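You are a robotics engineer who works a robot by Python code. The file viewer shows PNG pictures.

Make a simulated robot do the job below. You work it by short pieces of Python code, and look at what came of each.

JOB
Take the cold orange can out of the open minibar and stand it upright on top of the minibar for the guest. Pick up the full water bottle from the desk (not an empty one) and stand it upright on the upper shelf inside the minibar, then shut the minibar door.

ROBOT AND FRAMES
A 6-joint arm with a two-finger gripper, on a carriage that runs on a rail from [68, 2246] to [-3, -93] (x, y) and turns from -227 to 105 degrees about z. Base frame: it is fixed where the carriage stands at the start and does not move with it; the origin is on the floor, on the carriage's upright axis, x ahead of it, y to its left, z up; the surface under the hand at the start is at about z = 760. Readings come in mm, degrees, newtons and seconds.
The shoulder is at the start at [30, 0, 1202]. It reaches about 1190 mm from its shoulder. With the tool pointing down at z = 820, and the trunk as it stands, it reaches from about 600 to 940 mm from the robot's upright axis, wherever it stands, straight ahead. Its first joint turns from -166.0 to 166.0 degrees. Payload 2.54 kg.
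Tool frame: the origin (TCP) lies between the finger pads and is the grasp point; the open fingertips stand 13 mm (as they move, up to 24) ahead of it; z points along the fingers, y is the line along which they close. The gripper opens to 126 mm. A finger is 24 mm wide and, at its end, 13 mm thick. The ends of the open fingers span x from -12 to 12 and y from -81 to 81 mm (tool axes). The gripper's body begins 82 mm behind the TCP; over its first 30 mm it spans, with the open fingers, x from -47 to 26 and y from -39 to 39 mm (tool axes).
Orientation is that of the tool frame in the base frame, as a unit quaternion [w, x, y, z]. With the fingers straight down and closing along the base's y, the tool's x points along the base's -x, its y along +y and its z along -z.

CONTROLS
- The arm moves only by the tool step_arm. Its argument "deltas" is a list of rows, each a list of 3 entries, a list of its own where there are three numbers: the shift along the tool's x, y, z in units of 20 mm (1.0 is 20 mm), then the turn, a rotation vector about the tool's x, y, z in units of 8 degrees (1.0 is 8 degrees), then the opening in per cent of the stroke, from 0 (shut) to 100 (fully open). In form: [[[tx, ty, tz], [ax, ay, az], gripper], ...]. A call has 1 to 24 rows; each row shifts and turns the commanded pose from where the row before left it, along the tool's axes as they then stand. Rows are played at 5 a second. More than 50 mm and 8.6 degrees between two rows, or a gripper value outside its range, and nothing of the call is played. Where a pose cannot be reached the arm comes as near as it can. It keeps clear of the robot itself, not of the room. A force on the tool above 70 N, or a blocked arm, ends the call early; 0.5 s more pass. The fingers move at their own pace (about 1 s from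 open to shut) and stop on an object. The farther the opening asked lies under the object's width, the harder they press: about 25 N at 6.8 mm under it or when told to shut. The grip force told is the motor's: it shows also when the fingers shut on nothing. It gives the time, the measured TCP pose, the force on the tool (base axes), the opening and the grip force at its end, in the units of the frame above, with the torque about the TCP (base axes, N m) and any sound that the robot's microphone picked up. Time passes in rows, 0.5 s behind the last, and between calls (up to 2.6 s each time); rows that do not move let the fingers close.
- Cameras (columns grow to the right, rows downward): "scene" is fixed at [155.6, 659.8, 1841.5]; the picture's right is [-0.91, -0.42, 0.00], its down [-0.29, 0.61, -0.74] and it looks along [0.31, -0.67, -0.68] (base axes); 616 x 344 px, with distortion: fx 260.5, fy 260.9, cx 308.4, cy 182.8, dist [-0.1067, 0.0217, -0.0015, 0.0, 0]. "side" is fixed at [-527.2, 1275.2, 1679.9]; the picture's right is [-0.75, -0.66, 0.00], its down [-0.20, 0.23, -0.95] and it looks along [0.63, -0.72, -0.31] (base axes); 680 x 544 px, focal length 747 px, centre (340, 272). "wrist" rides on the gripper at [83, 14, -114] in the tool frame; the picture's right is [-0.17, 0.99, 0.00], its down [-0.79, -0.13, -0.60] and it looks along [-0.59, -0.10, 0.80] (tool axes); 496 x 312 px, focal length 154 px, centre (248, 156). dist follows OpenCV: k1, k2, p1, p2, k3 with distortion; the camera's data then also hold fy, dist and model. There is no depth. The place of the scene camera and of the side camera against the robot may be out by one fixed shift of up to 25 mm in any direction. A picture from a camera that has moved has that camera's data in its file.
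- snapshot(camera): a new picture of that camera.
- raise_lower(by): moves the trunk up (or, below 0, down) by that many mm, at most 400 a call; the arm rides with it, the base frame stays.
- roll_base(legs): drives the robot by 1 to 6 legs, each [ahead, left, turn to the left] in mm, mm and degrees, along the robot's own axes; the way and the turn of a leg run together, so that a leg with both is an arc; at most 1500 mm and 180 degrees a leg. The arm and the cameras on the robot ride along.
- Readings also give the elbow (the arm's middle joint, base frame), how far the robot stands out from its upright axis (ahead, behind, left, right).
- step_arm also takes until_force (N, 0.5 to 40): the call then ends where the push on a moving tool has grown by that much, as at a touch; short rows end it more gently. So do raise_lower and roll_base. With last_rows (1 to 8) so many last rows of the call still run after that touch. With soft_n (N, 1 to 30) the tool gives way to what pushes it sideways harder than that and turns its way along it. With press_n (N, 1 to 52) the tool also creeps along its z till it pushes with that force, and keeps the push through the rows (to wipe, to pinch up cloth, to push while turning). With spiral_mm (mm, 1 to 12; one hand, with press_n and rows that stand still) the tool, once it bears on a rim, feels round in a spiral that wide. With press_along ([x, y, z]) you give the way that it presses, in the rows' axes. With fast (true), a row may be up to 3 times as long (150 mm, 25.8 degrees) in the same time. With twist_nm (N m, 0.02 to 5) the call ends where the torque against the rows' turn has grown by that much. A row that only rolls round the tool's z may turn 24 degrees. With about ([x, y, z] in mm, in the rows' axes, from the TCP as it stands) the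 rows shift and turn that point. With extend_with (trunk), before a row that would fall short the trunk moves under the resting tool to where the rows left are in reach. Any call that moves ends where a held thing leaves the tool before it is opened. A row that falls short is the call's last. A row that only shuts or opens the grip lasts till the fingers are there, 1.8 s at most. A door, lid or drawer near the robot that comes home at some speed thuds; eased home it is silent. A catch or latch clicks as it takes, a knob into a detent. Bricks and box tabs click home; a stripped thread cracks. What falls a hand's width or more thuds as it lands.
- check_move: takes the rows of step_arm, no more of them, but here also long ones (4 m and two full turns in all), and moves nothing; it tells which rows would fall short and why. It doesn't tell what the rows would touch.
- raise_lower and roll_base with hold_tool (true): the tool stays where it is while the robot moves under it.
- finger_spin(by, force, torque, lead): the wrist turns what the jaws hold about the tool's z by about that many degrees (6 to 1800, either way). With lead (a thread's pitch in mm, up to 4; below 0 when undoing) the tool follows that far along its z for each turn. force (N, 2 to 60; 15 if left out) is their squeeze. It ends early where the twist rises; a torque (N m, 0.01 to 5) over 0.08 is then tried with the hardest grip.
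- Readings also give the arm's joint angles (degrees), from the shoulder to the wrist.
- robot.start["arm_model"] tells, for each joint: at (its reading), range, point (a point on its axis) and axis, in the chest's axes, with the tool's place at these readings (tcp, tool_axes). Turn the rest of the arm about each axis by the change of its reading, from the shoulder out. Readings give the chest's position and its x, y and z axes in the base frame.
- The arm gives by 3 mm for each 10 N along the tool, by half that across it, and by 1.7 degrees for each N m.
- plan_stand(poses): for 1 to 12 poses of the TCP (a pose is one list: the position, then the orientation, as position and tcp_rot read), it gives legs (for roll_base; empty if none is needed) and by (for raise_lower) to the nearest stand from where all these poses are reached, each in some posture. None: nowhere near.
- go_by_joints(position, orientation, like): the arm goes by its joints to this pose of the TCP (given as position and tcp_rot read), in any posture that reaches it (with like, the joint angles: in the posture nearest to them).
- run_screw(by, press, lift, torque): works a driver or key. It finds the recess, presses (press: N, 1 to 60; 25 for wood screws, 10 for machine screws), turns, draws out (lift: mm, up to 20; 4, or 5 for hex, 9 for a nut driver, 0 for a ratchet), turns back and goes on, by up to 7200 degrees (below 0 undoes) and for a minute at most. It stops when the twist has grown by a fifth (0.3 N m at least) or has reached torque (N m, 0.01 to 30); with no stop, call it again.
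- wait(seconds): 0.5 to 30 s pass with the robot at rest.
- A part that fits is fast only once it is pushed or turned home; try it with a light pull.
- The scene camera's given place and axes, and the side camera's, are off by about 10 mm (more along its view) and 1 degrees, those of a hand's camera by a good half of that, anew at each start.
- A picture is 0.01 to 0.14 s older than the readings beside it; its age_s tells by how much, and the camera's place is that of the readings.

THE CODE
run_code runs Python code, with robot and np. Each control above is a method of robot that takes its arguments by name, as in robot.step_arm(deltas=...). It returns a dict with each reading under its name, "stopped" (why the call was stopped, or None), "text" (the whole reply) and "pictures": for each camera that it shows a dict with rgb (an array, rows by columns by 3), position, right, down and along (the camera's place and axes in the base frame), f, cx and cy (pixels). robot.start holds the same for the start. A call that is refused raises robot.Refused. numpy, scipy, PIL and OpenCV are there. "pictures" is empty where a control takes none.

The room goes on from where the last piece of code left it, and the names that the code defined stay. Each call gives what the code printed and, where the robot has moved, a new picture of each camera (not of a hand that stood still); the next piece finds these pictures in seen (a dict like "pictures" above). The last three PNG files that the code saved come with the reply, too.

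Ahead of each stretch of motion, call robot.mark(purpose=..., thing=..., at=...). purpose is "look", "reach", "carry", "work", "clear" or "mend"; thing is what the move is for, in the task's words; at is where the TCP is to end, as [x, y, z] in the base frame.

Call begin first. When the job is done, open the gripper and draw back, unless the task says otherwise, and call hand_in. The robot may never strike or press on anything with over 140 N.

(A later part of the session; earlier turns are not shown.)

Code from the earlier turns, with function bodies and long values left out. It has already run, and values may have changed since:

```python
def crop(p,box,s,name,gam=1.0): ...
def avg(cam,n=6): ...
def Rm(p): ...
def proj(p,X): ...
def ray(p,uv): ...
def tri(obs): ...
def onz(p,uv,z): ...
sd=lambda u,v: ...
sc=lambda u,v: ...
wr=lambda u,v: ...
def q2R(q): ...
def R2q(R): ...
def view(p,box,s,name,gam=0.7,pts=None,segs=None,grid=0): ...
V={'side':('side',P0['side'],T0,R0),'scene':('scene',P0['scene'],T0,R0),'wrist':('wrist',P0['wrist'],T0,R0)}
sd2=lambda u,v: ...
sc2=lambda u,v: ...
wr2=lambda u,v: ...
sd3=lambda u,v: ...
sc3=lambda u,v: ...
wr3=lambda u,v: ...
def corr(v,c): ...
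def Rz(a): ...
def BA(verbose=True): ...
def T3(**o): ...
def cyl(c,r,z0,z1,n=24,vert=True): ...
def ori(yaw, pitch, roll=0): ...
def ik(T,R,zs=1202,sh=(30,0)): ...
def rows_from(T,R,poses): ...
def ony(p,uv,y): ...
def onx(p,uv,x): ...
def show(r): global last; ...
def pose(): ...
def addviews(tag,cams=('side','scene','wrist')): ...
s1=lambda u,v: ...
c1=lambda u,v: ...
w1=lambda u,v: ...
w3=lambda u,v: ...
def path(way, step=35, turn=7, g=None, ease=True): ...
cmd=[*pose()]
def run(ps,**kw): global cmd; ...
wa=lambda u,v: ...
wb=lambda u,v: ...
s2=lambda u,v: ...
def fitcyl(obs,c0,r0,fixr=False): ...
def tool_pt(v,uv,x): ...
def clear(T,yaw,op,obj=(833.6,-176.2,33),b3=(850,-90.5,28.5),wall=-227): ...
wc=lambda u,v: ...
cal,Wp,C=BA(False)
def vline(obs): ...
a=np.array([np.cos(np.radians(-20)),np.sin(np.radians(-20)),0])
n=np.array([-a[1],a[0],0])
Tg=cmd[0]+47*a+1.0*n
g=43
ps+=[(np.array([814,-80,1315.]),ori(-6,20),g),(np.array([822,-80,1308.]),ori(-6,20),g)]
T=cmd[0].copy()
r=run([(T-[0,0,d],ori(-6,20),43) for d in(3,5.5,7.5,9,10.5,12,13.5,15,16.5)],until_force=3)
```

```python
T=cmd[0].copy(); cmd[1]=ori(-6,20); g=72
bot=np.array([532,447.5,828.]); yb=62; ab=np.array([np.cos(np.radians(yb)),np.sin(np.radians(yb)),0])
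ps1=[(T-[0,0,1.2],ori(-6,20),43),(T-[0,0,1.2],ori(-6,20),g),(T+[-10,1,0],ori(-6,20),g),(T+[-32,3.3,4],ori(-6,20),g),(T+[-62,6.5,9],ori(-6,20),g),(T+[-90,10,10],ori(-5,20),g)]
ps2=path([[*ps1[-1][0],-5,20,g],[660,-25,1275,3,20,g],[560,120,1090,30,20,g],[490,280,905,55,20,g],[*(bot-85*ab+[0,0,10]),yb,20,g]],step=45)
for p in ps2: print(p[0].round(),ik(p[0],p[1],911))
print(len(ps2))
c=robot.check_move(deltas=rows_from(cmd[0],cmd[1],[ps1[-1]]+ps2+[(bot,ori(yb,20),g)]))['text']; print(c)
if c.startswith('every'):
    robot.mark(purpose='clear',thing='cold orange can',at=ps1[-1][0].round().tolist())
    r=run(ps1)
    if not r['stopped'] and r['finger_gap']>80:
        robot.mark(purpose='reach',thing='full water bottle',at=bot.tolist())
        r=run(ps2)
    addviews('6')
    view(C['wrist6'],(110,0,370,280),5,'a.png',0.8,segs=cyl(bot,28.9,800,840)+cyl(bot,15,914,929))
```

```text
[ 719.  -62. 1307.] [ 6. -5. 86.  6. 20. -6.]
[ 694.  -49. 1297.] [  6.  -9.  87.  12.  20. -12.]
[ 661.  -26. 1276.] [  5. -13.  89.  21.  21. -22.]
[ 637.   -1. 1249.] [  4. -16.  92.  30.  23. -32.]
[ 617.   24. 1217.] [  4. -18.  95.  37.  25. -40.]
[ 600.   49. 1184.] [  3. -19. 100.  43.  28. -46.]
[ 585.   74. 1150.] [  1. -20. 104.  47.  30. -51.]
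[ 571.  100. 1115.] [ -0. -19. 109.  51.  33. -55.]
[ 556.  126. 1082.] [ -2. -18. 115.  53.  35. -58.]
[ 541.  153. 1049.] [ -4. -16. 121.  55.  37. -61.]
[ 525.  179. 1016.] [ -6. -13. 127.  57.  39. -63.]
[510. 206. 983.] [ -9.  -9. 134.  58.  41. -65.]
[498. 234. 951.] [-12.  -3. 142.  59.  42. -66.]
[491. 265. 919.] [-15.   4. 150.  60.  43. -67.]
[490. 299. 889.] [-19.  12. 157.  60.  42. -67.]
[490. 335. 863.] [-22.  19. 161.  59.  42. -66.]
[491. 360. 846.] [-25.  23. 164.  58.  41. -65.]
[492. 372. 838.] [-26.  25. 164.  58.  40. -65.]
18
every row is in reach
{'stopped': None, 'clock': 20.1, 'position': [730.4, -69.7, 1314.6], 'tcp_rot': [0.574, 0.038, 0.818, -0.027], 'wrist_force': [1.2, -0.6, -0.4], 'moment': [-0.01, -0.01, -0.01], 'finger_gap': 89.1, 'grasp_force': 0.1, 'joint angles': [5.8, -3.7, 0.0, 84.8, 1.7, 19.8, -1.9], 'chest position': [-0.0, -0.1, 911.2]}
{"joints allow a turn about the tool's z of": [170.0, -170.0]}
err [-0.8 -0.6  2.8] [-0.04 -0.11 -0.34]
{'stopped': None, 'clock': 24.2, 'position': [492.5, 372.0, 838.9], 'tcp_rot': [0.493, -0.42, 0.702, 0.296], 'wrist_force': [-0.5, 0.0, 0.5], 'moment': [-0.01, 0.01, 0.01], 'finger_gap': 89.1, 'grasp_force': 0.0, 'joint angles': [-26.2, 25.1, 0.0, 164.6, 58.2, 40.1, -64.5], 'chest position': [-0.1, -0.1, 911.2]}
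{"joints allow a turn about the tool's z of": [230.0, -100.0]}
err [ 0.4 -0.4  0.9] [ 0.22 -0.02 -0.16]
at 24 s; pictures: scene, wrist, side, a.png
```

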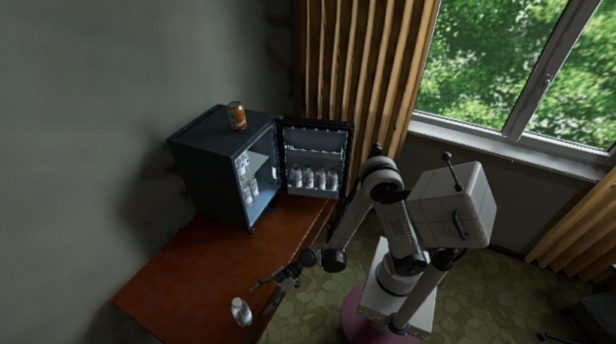

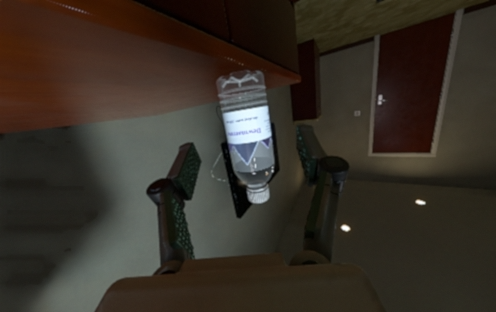

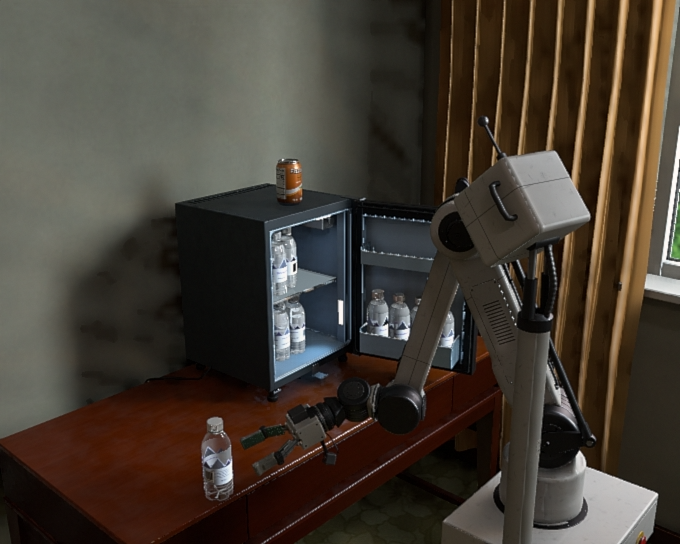

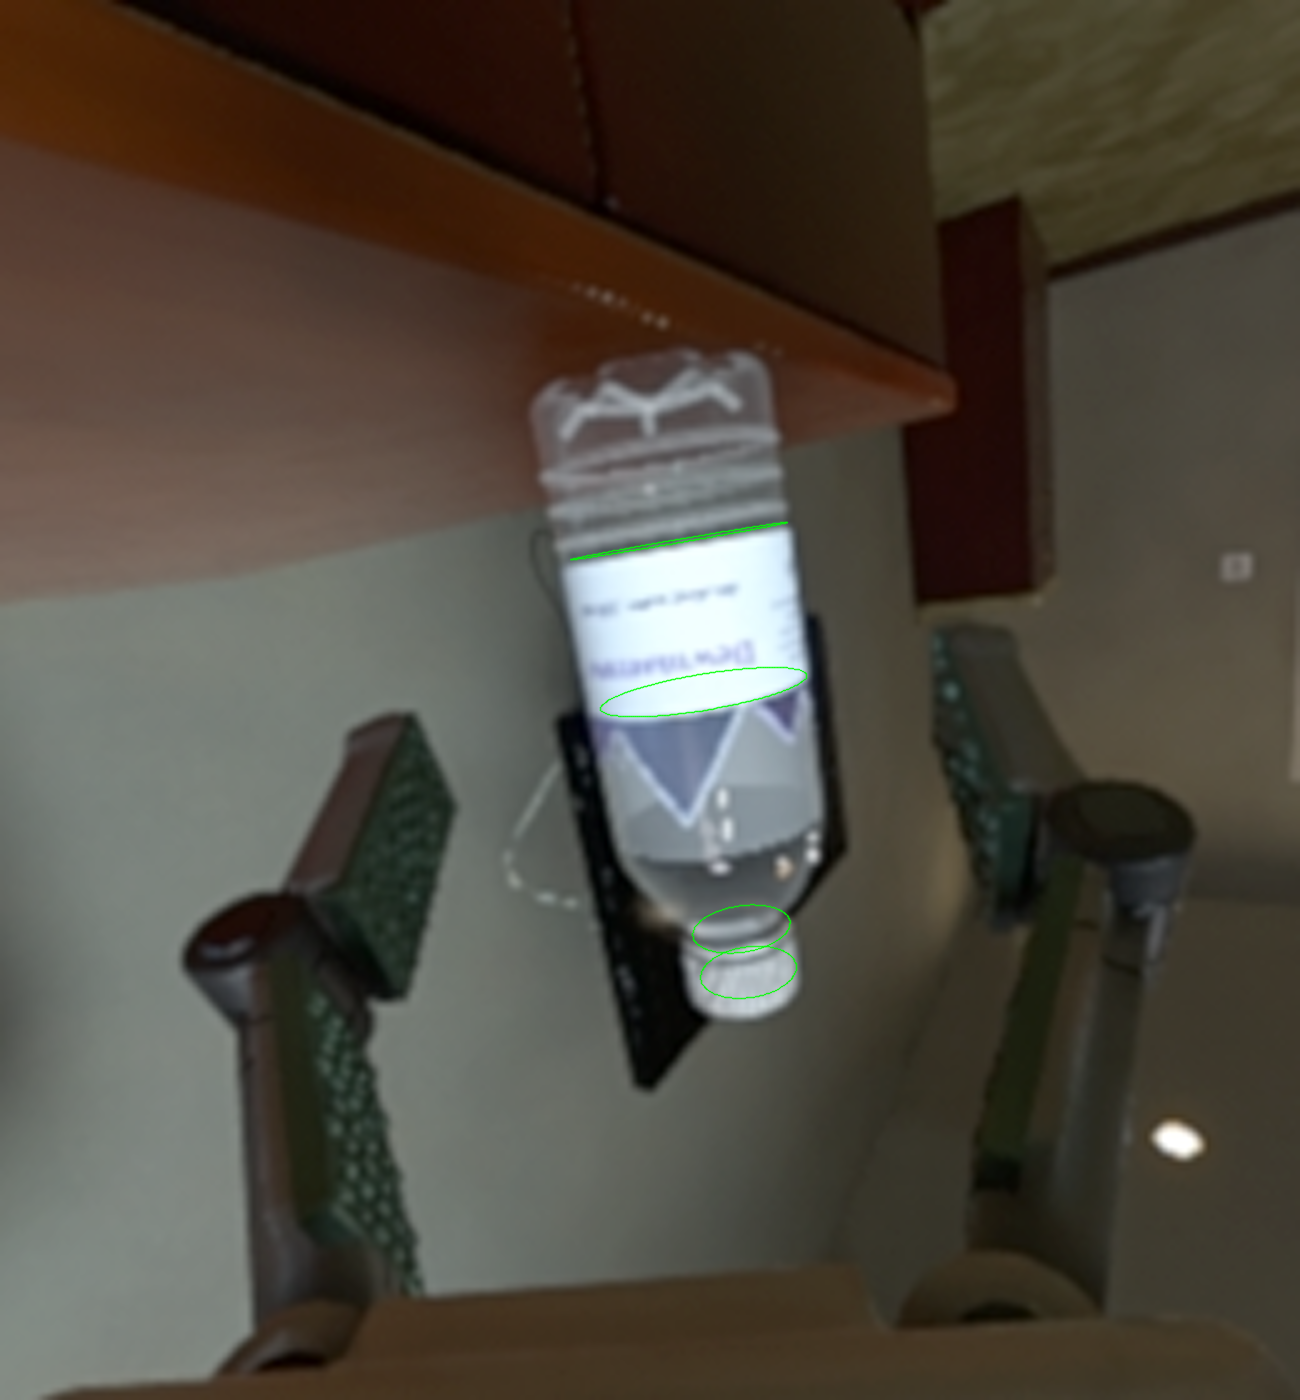

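```python
w6=lambda u,v:(110+u/5,v/5); sb=lambda u,v:(180+u/9,405+v/9)
bo=[('wrist6',w6(562,565)),('wrist6',w6(592,715)),('wrist6',w6(792,530)),('wrist6',w6(811,680)),('side',sb(200,540)),('side',sb(472,560)),('side',sb(207,650)),('side',sb(478,650)),
('wrist1',w3(1045,174)),('wrist1',w3(1035,245))]
print(fitcyl(bo,[532,447],29)); print(fitcyl(bo[:8],[532,447],29)); print(fitcyl(bo[:4],[532,447],29,True))
bc=fitcyl(bo[:8],[532,447],29)[0]
def prof(v,uv,c):
    p=C[v]; d=ray(p,uv); t=((c[:2]-p['position'][:2])@d[:2])/(d[:2]@d[:2]); X=p['position']+t*d
    return round(float(X[2]),1),round(float(np.linalg.norm(X[:2]-c[:2])),1)
print([prof('wrist6',w6(*uv),bc) for uv in((531,410),(560,378),(755,355),(770,385),(610,830),(622,865),(650,900),(682,927),(688,975),(823,830),(812,875),(790,915),(800,975))])
print('tips',tool_pt('wrist6',w6(414,713),11.4),tool_pt('wrist6',w6(930,630),11.4))
b1=fitcyl([('wrist2',w3(1098,300)),('wrist2',w3(1316,255)),('wrist2',w3(1094,380)),('wrist2',w3(1295,370))],[830,40],bc[2],True)[0]; print('b1',b1)
print([prof('wrist2',w3(*uv),b1) for uv in((1285,440),(1272,480),(1250,508),(1222,527),(1222,545),(1218,575),(1090,450),(1102,485),(1126,513),(1120,530),(1119,560))])
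view(C['side6'],(180,370,380,510),7,'a.png',0.7,segs=cyl(bc,bc[2],765,840)+cyl(bc,15,914,929))
view(C['wrist2'],(345,20,465,205),7,'b.png',1.2)
```

```text
(array([532.6, 447.3,  30.4]), array([ 0. ,  0.2, -0.1,  0.1, -0.1, -0.1,  0.1,  0.1, -0.2, -0.3,  0. ]))
(array([532.7, 447.2,  30.5]), array([-0.1,  0.1, -0.1,  0.1, -0.1, -0.1,  0.1,  0.1,  0. ]))
(array([527.1, 438.5,  29. ]), array([-0.1,  0.1, -0.1,  0.1,  0. ]))
[(763.8, 30.2), (757.6, 21.7), (760.4, 26.6), (767.7, 29.4), (874.8, 32.1), (886.1, 30.7), (899.2, 24.7), (910.3, 16.8), (926.7, 17.7), (885.4, 28.9), (899.4, 24.1), (912.0, 16.1), (932.7, 16.6)]
tips [ 11.4 -47.3  14.8] [11.4 46.9 16. ]
b1 [838.9  36.8  30.5]
[(1118.1, 30.9), (1135.0, 29.4), (1148.3, 24.7), (1158.8, 17.4), (1167.3, 18.2), (1182.3, 18.3), (1125.6, 30.5), (1143.4, 25.1), (1157.4, 15.3), (1166.7, 17.0), (1183.2, 16.5)]
at 24 s; pictures: a.png, b.png
```

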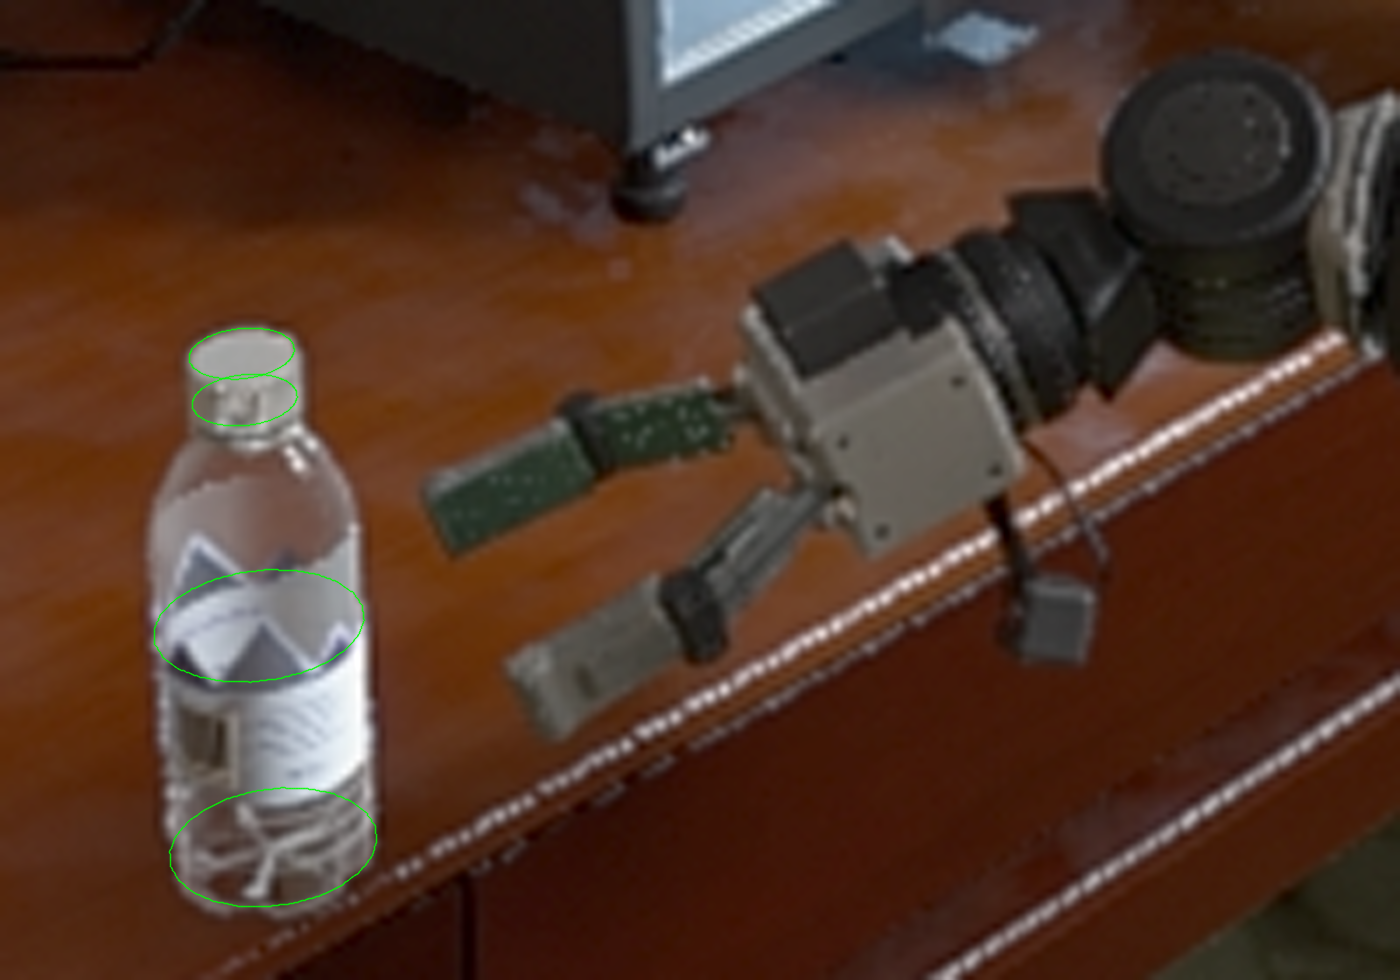

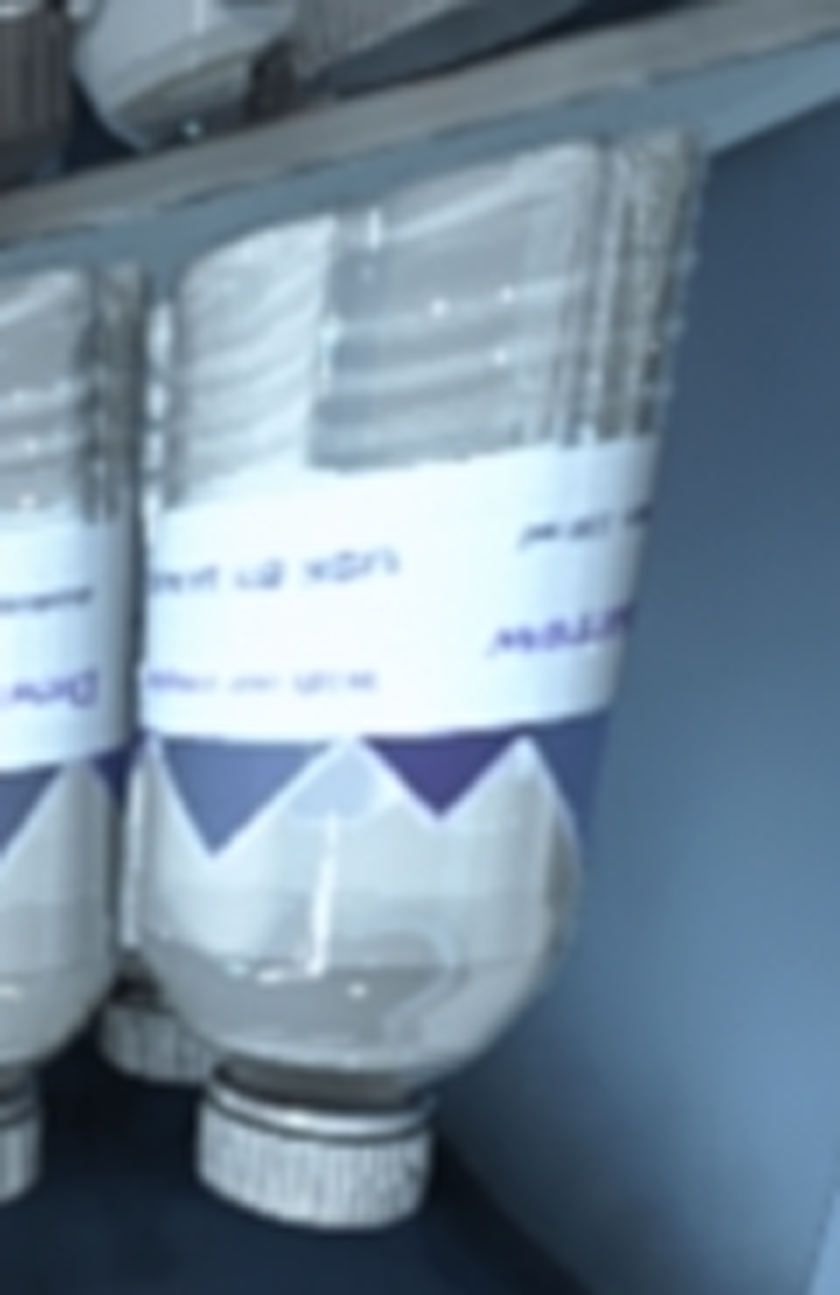

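```python
Tb=np.array([532.6,447.2,826.])-3*ab
robot.mark(purpose='reach',thing='full water bottle',at=Tb.round().tolist())
T=cmd[0].copy(); Rb=ori(yb,20)
ps=[(T+f*(Tb-T),Rb,g) for f,g in((.18,72),(.48,72),(.76,72),(.93,72),(1,72),(1,39),(1,39))]
r=run(ps)
addviews('7',('wrist','side'))
view(C['wrist7'],(110,0,370,290),5,'a.png',0.8,segs=cyl(bc,30,800,840)+cyl(bc,16.5,914,929))
view(C['side7'],(180,370,380,510),7,'b.png',0.7,segs=cyl(bc,bc[2],765,840)+cyl(bc,15,914,929))
```

```text
{'stopped': None, 'clock': 26.6, 'position': [532.2, 444.0, 823.2], 'tcp_rot': [0.492, -0.421, 0.702, 0.296], 'wrist_force': [0.0, -0.2, 0.1], 'moment': [0.0, 0.01, -0.04], 'finger_gap': 52.2, 'grasp_force': 14.5, 'joint angles': [-32.0, 31.3, 0.0, 160.7, 53.9, 35.4, -59.2], 'chest position': [-0.1, -0.1, 911.2]}
{'mean force': [-0.5, 0.17, 0.13], "joints allow a turn about the tool's z of": [230.0, -110.0]}
err [ 1.  -0.6 -2.8] [ 0.12  0.02 -0.04]
at 27 s; pictures: scene, wrist, side, a.png, b.png
```

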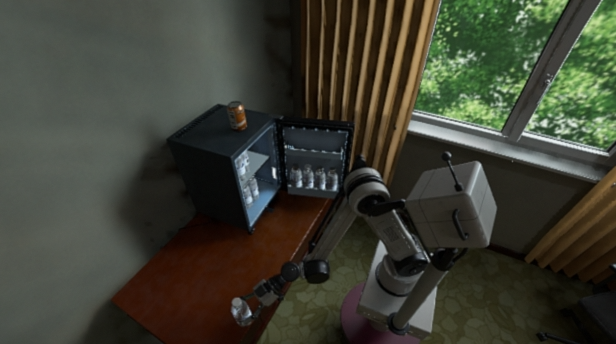

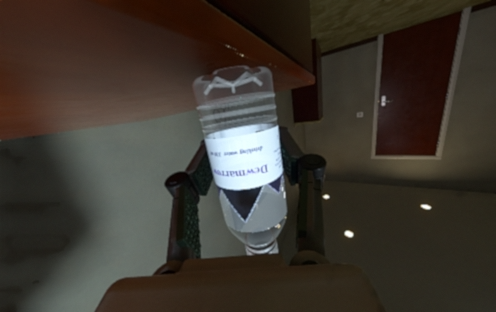

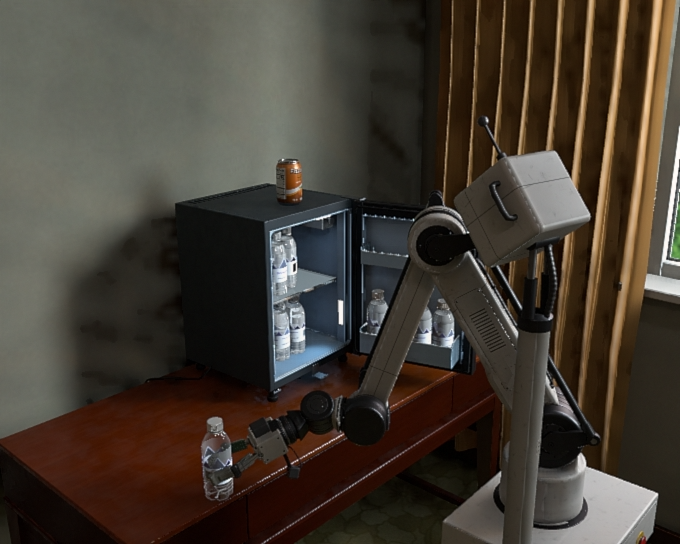

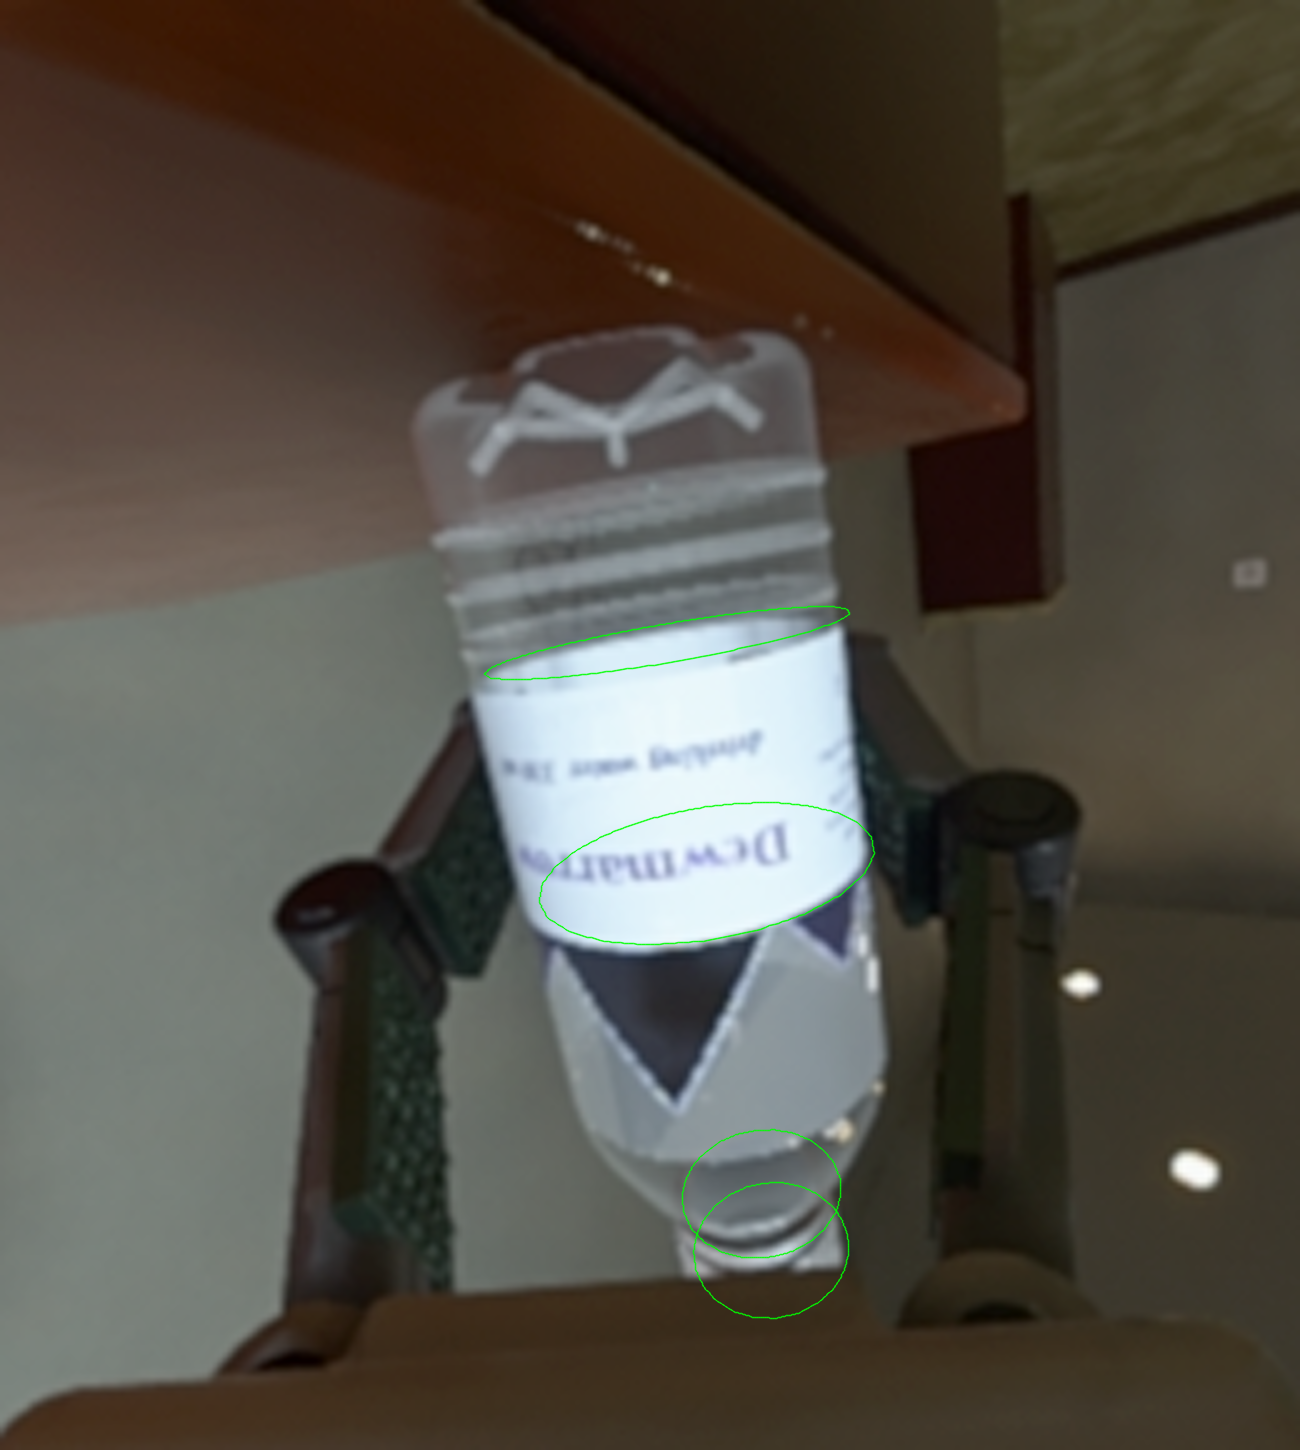

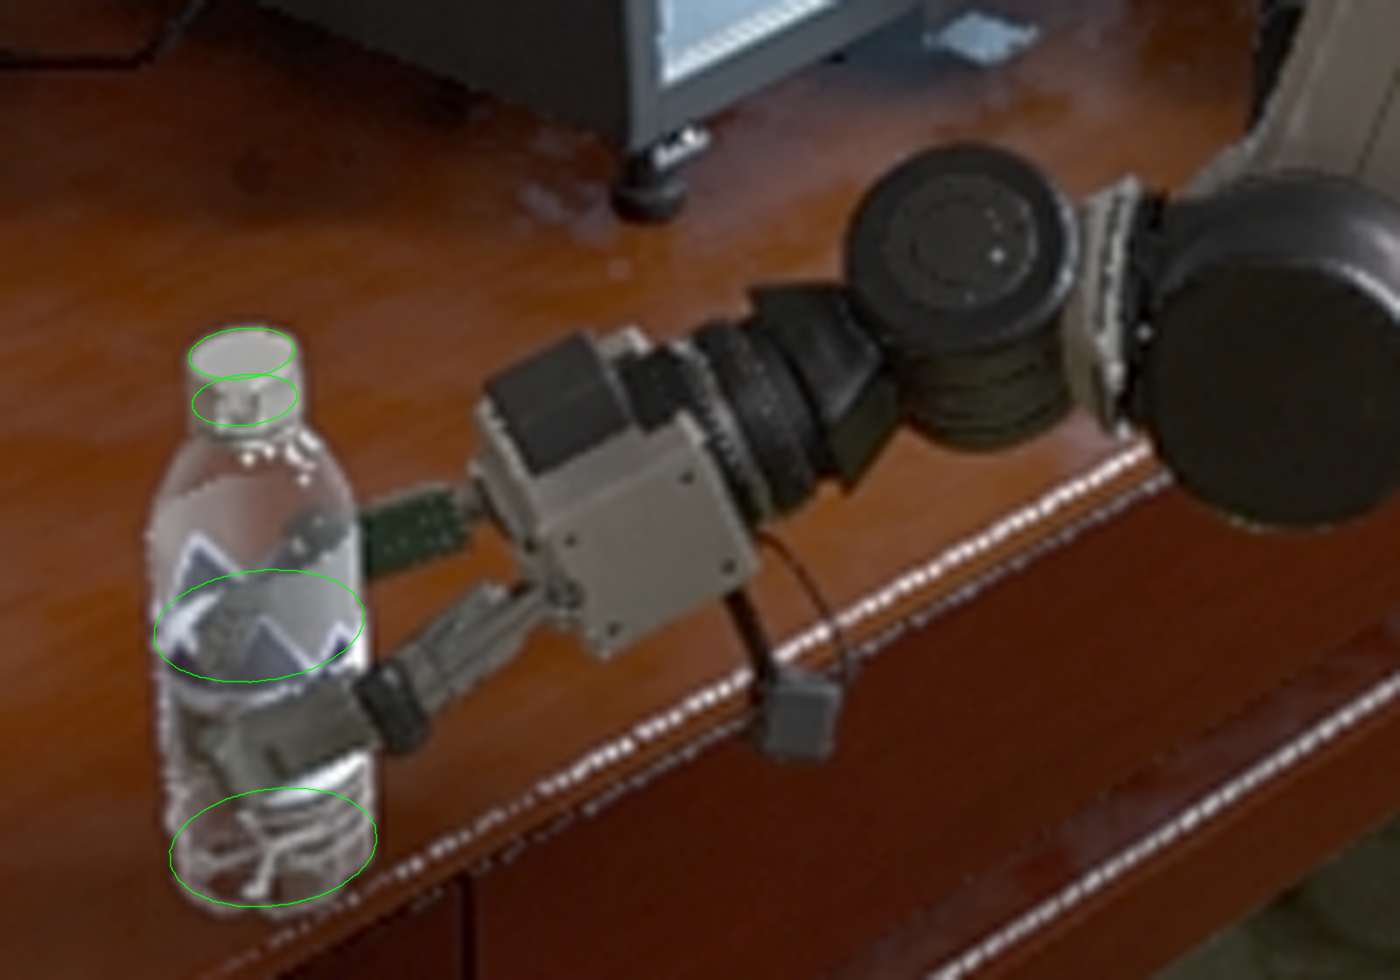

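```python
robot.mark(purpose='carry',thing='full water bottle',at=[825,-160,1075])
Tpick=cmd[0].copy(); T=cmd[0].copy(); g=39
r=run([(T+d,Rb,g) for d in([0,0,6],[0,-1,18],[0,-4,34])])
if r['wrist_force'][2]<-2 and not r['stopped']:
    ps=path([[*cmd[0],yb,20,g],[545,370,930,52,20,g],[600,130,1045,14,20,g],[655,-60,1085,-14,20,g],[725,-120,1086,-20,20,g]],step=42)
    print(len(ps)); c=robot.check_move(deltas=rows_from(cmd[0],cmd[1],ps))['text']; print(c)
    if c.startswith('every'):
        r=run(ps)
        addviews('8')
        view(C['wrist8'],(110,0,400,290),5,'a.png',0.7)
        view(C['side8'],(255,190,405,320),8,'b.png')
```

```text
{'stopped': None, 'clock': 27.8, 'position': [530.5, 438.7, 860.2], 'tcp_rot': [0.492, -0.421, 0.701, 0.297], 'wrist_force': [-0.2, 0.0, -0.5], 'moment': [0.01, -0.01, 0.01], 'finger_gap': 52.2, 'grasp_force': 13.9, 'joint angles': [-31.6, 25.4, 0.0, 155.2, 54.3, 35.7, -59.7], 'chest position': [-0.2, -0.1, 911.2]}
{"joints allow a turn about the tool's z of": [230.0, -110.0]}
err [-0.7 -1.9  0.2] [0.23 0.01 0.06]
at 28 s; pictures: scene, wrist, side
```

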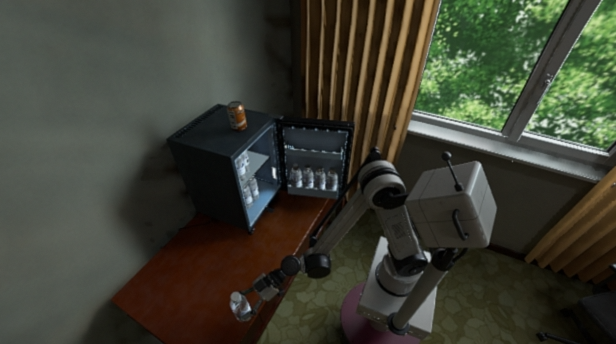

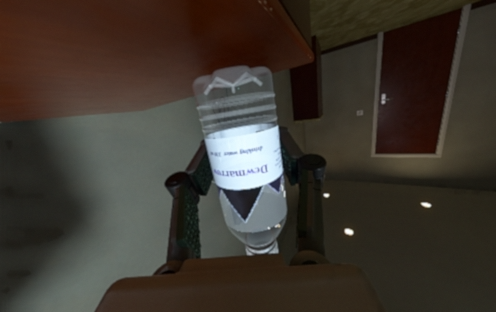

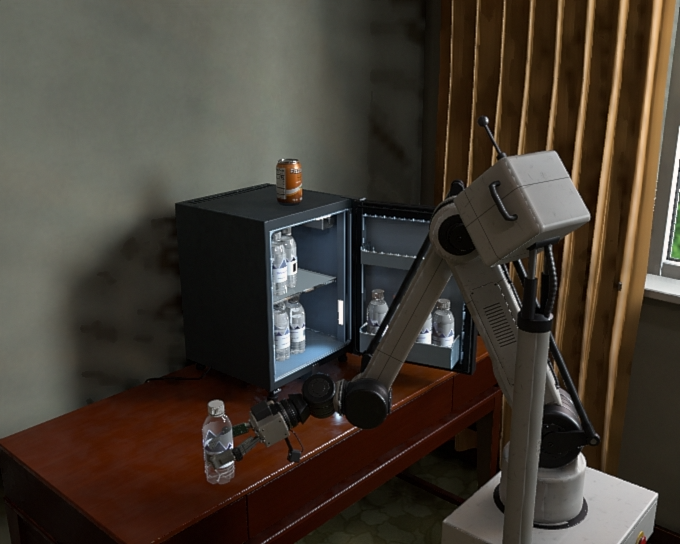

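```python
r=robot.wait(seconds=1.0); show(r)
addviews('8')
view(C['scene1'],(250,90,400,250),8,'a.png',0.5)
view(C['side1'],(330,170,530,420),6,'b.png',0.5)
view(C['wrist5'],(0,0,496,312),3,'c.png',0.45)
```

```text
{'stopped': None, 'clock': 28.8, 'position': [530.4, 438.6, 860.1], 'tcp_rot': [0.493, -0.42, 0.703, 0.295], 'wrist_force': [1.0, -0.1, -0.4], 'moment': [-0.01, -0.02, -0.01], 'finger_gap': 52.2, 'grasp_force': 14.2, 'joint angles': [-31.6, 25.5, 0.0, 155.2, 54.3, 35.7, -59.7], 'chest position': [-0.1, -0.1, 911.2]}
{'mean force': [-0.01, -0.13, -0.5]}
at 29 s; pictures: scene, wrist, side, a.png, b.png, c.png
```

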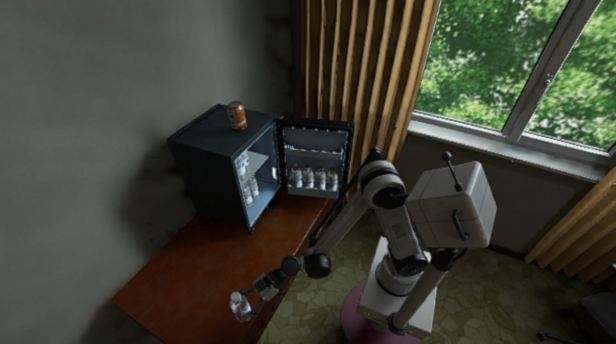

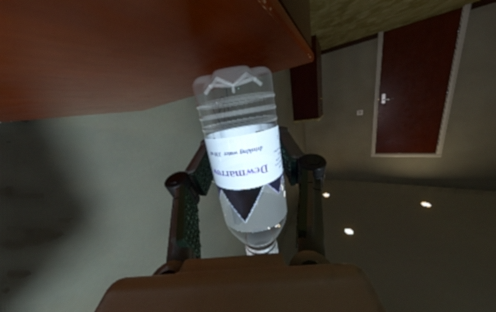

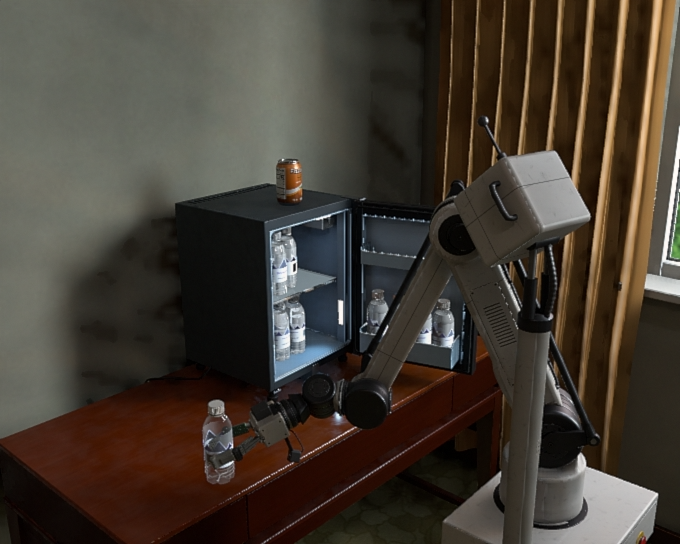

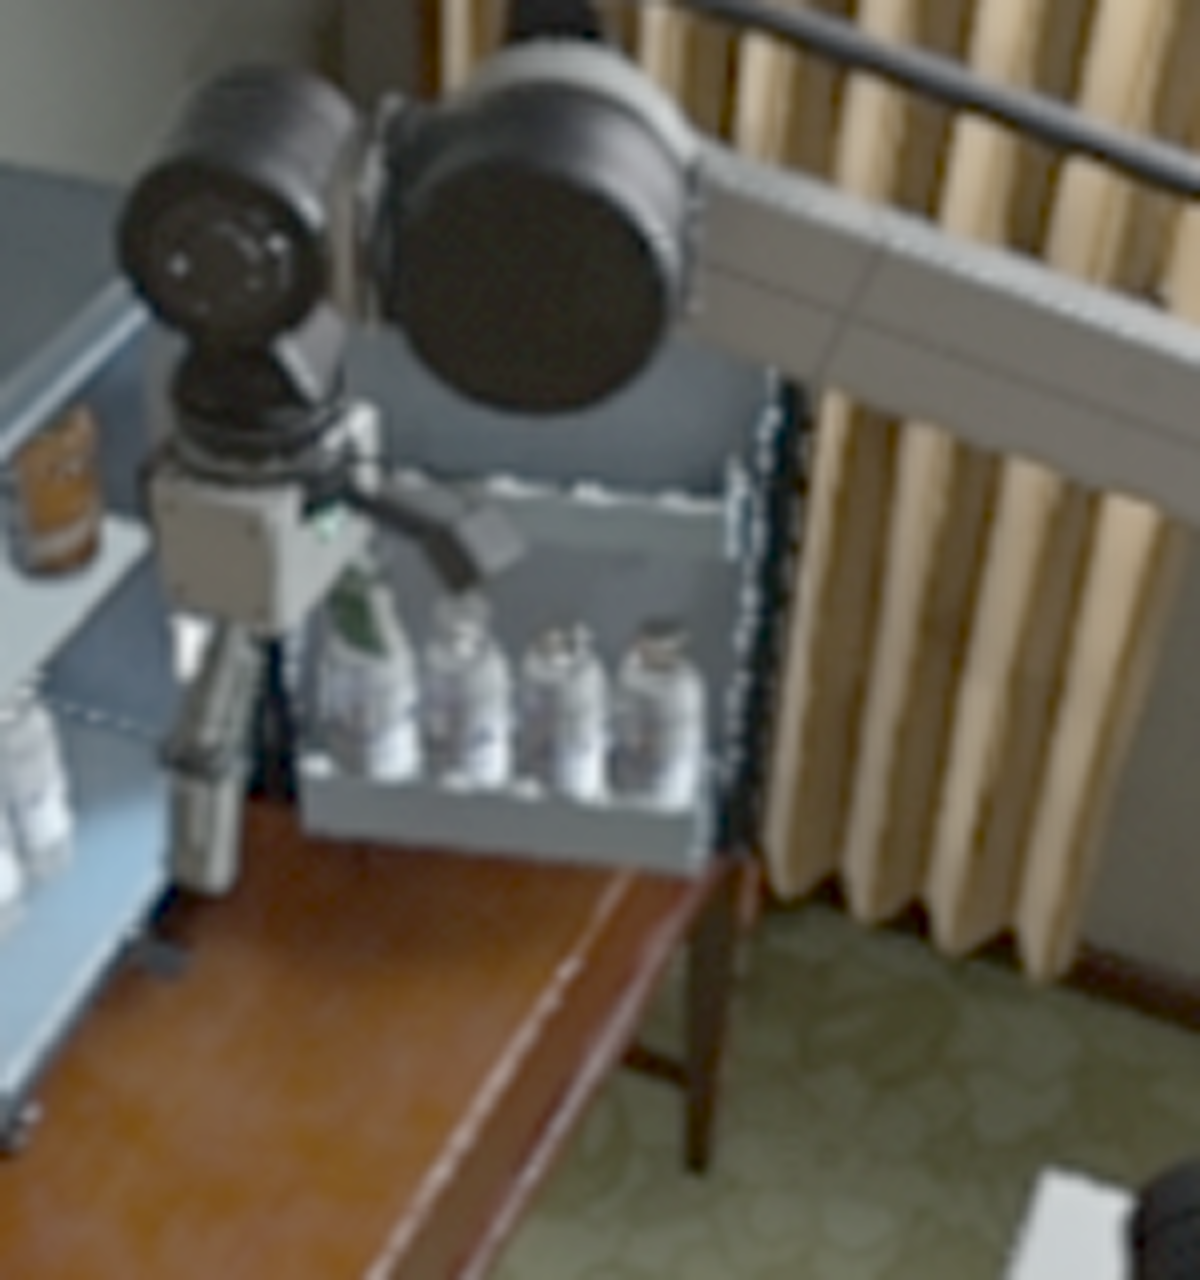

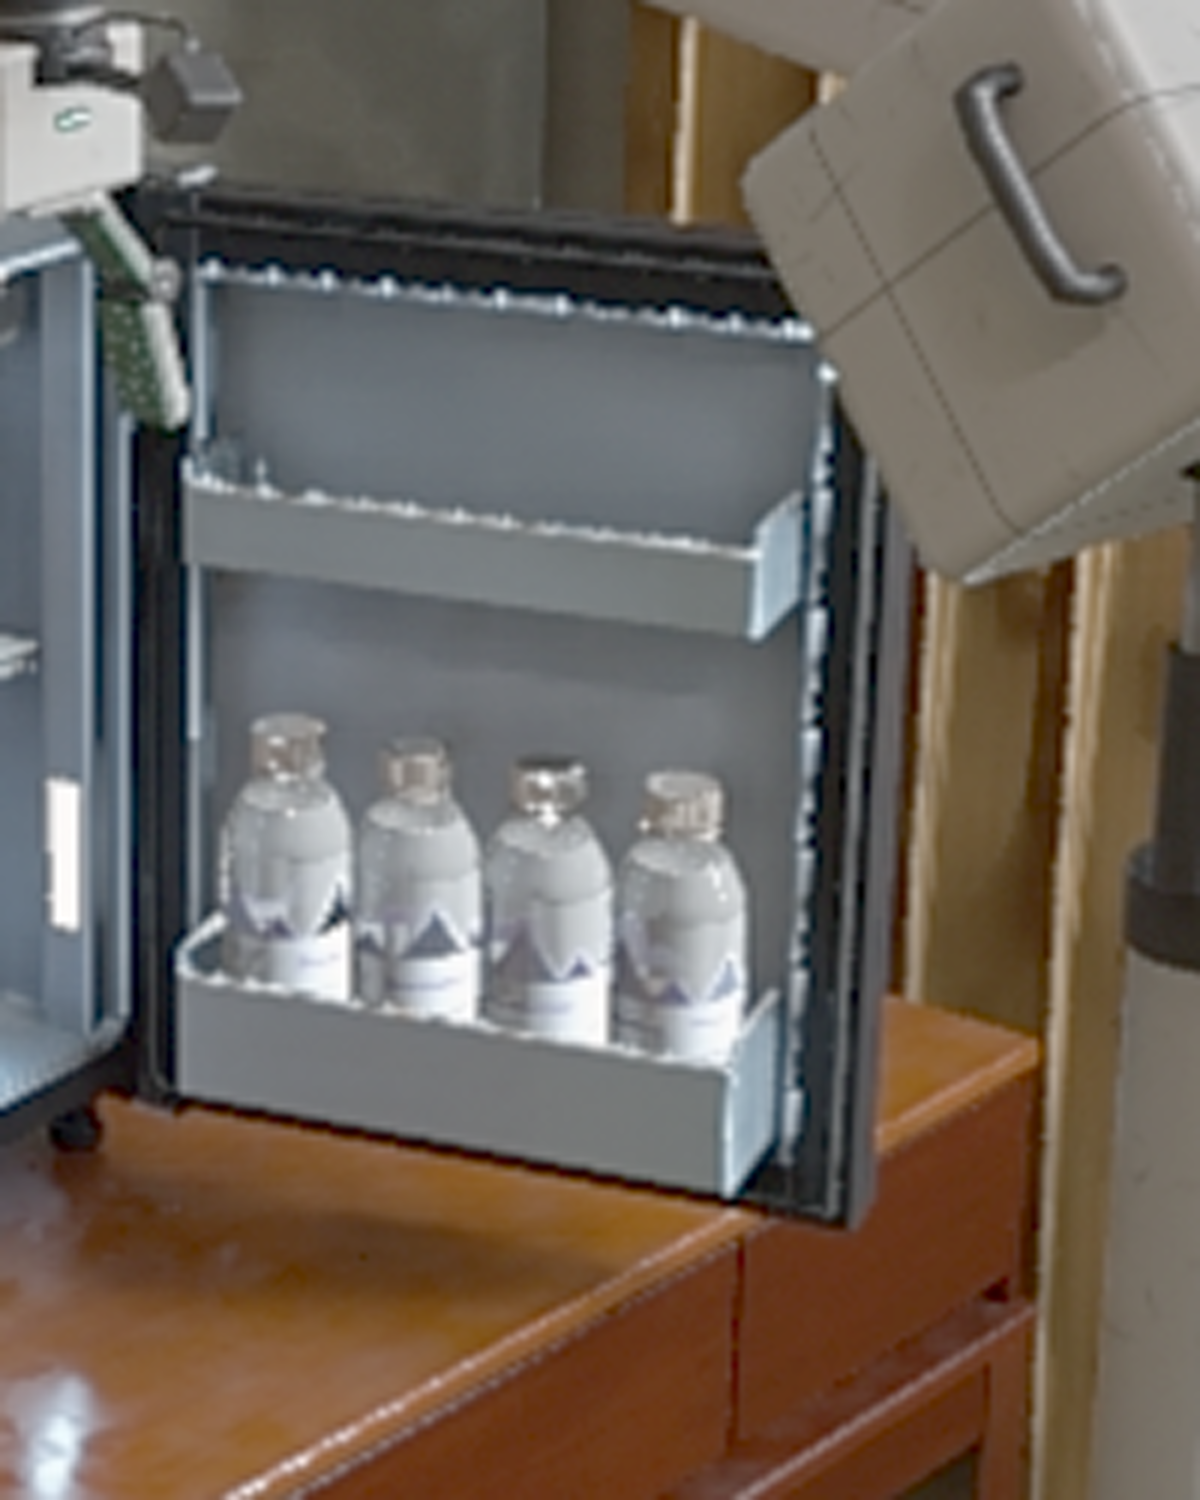

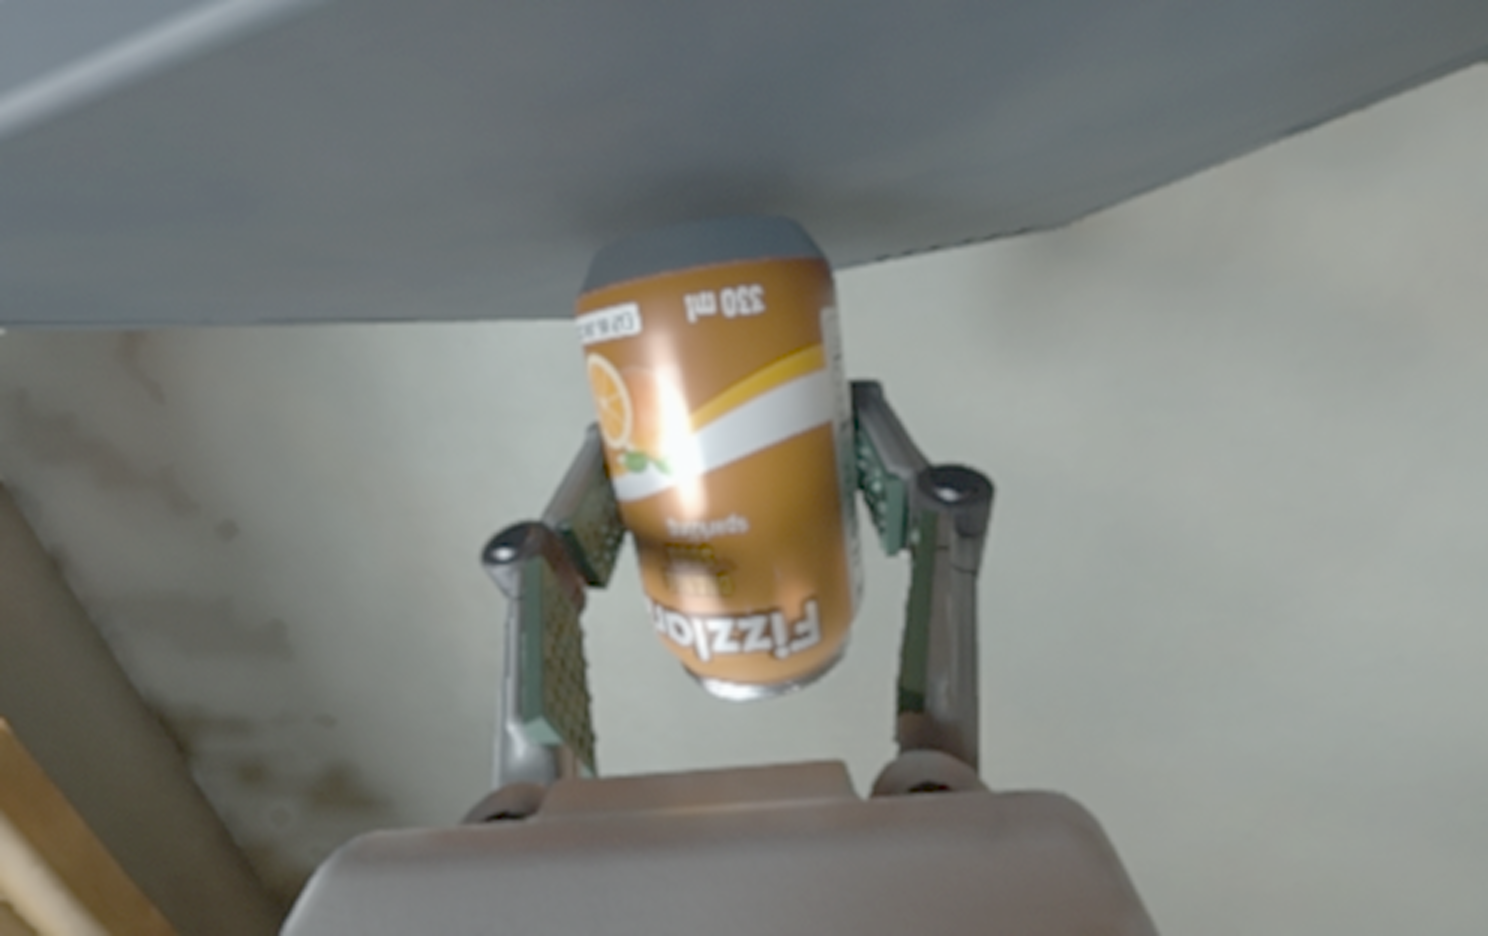

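```python
robot.mark(purpose='mend',thing='empty water bottle',at=Tpick.round().tolist())
r=run([(Tpick+d,Rb,39) for d in([0,-3,26],[0,-1,14],[0,0,5],[0,0,1.5],[0,0,-0.7],[0,0,-0.7],[0,0,-0.7])])
addviews('9',('wrist','side'))
view(C['side9'],(180,370,380,510),7,'b.png',0.7,segs=cyl(bc,bc[2],765,840)+cyl(bc,15,914,929))
print(V['wrist7'][1]['position'],V['wrist9'][1]['position'])
```

```text
{'stopped': None, 'clock': 30.2, 'position': [530.0, 442.1, 825.3], 'tcp_rot': [0.493, -0.42, 0.703, 0.295], 'wrist_force': [0.4, 0.2, -0.9], 'moment': [-0.01, -0.01, -0.01], 'finger_gap': 52.2, 'grasp_force': 14.2, 'joint angles': [-32.0, 31.0, 0.0, 160.6, 53.9, 35.4, -59.2], 'chest position': [-0.1, -0.1, 911.2]}
{'mean force': [-0.28, -0.38, -0.54], "joints allow a turn about the tool's z of": [230.0, -110.0]}
err [-1.2 -2.5  0. ] [ 0.11 -0.02 -0.26]
[457.2 330.  784.4] [455.8 328.9 786.9]
at 30 s; pictures: scene, wrist, side, b.png
```

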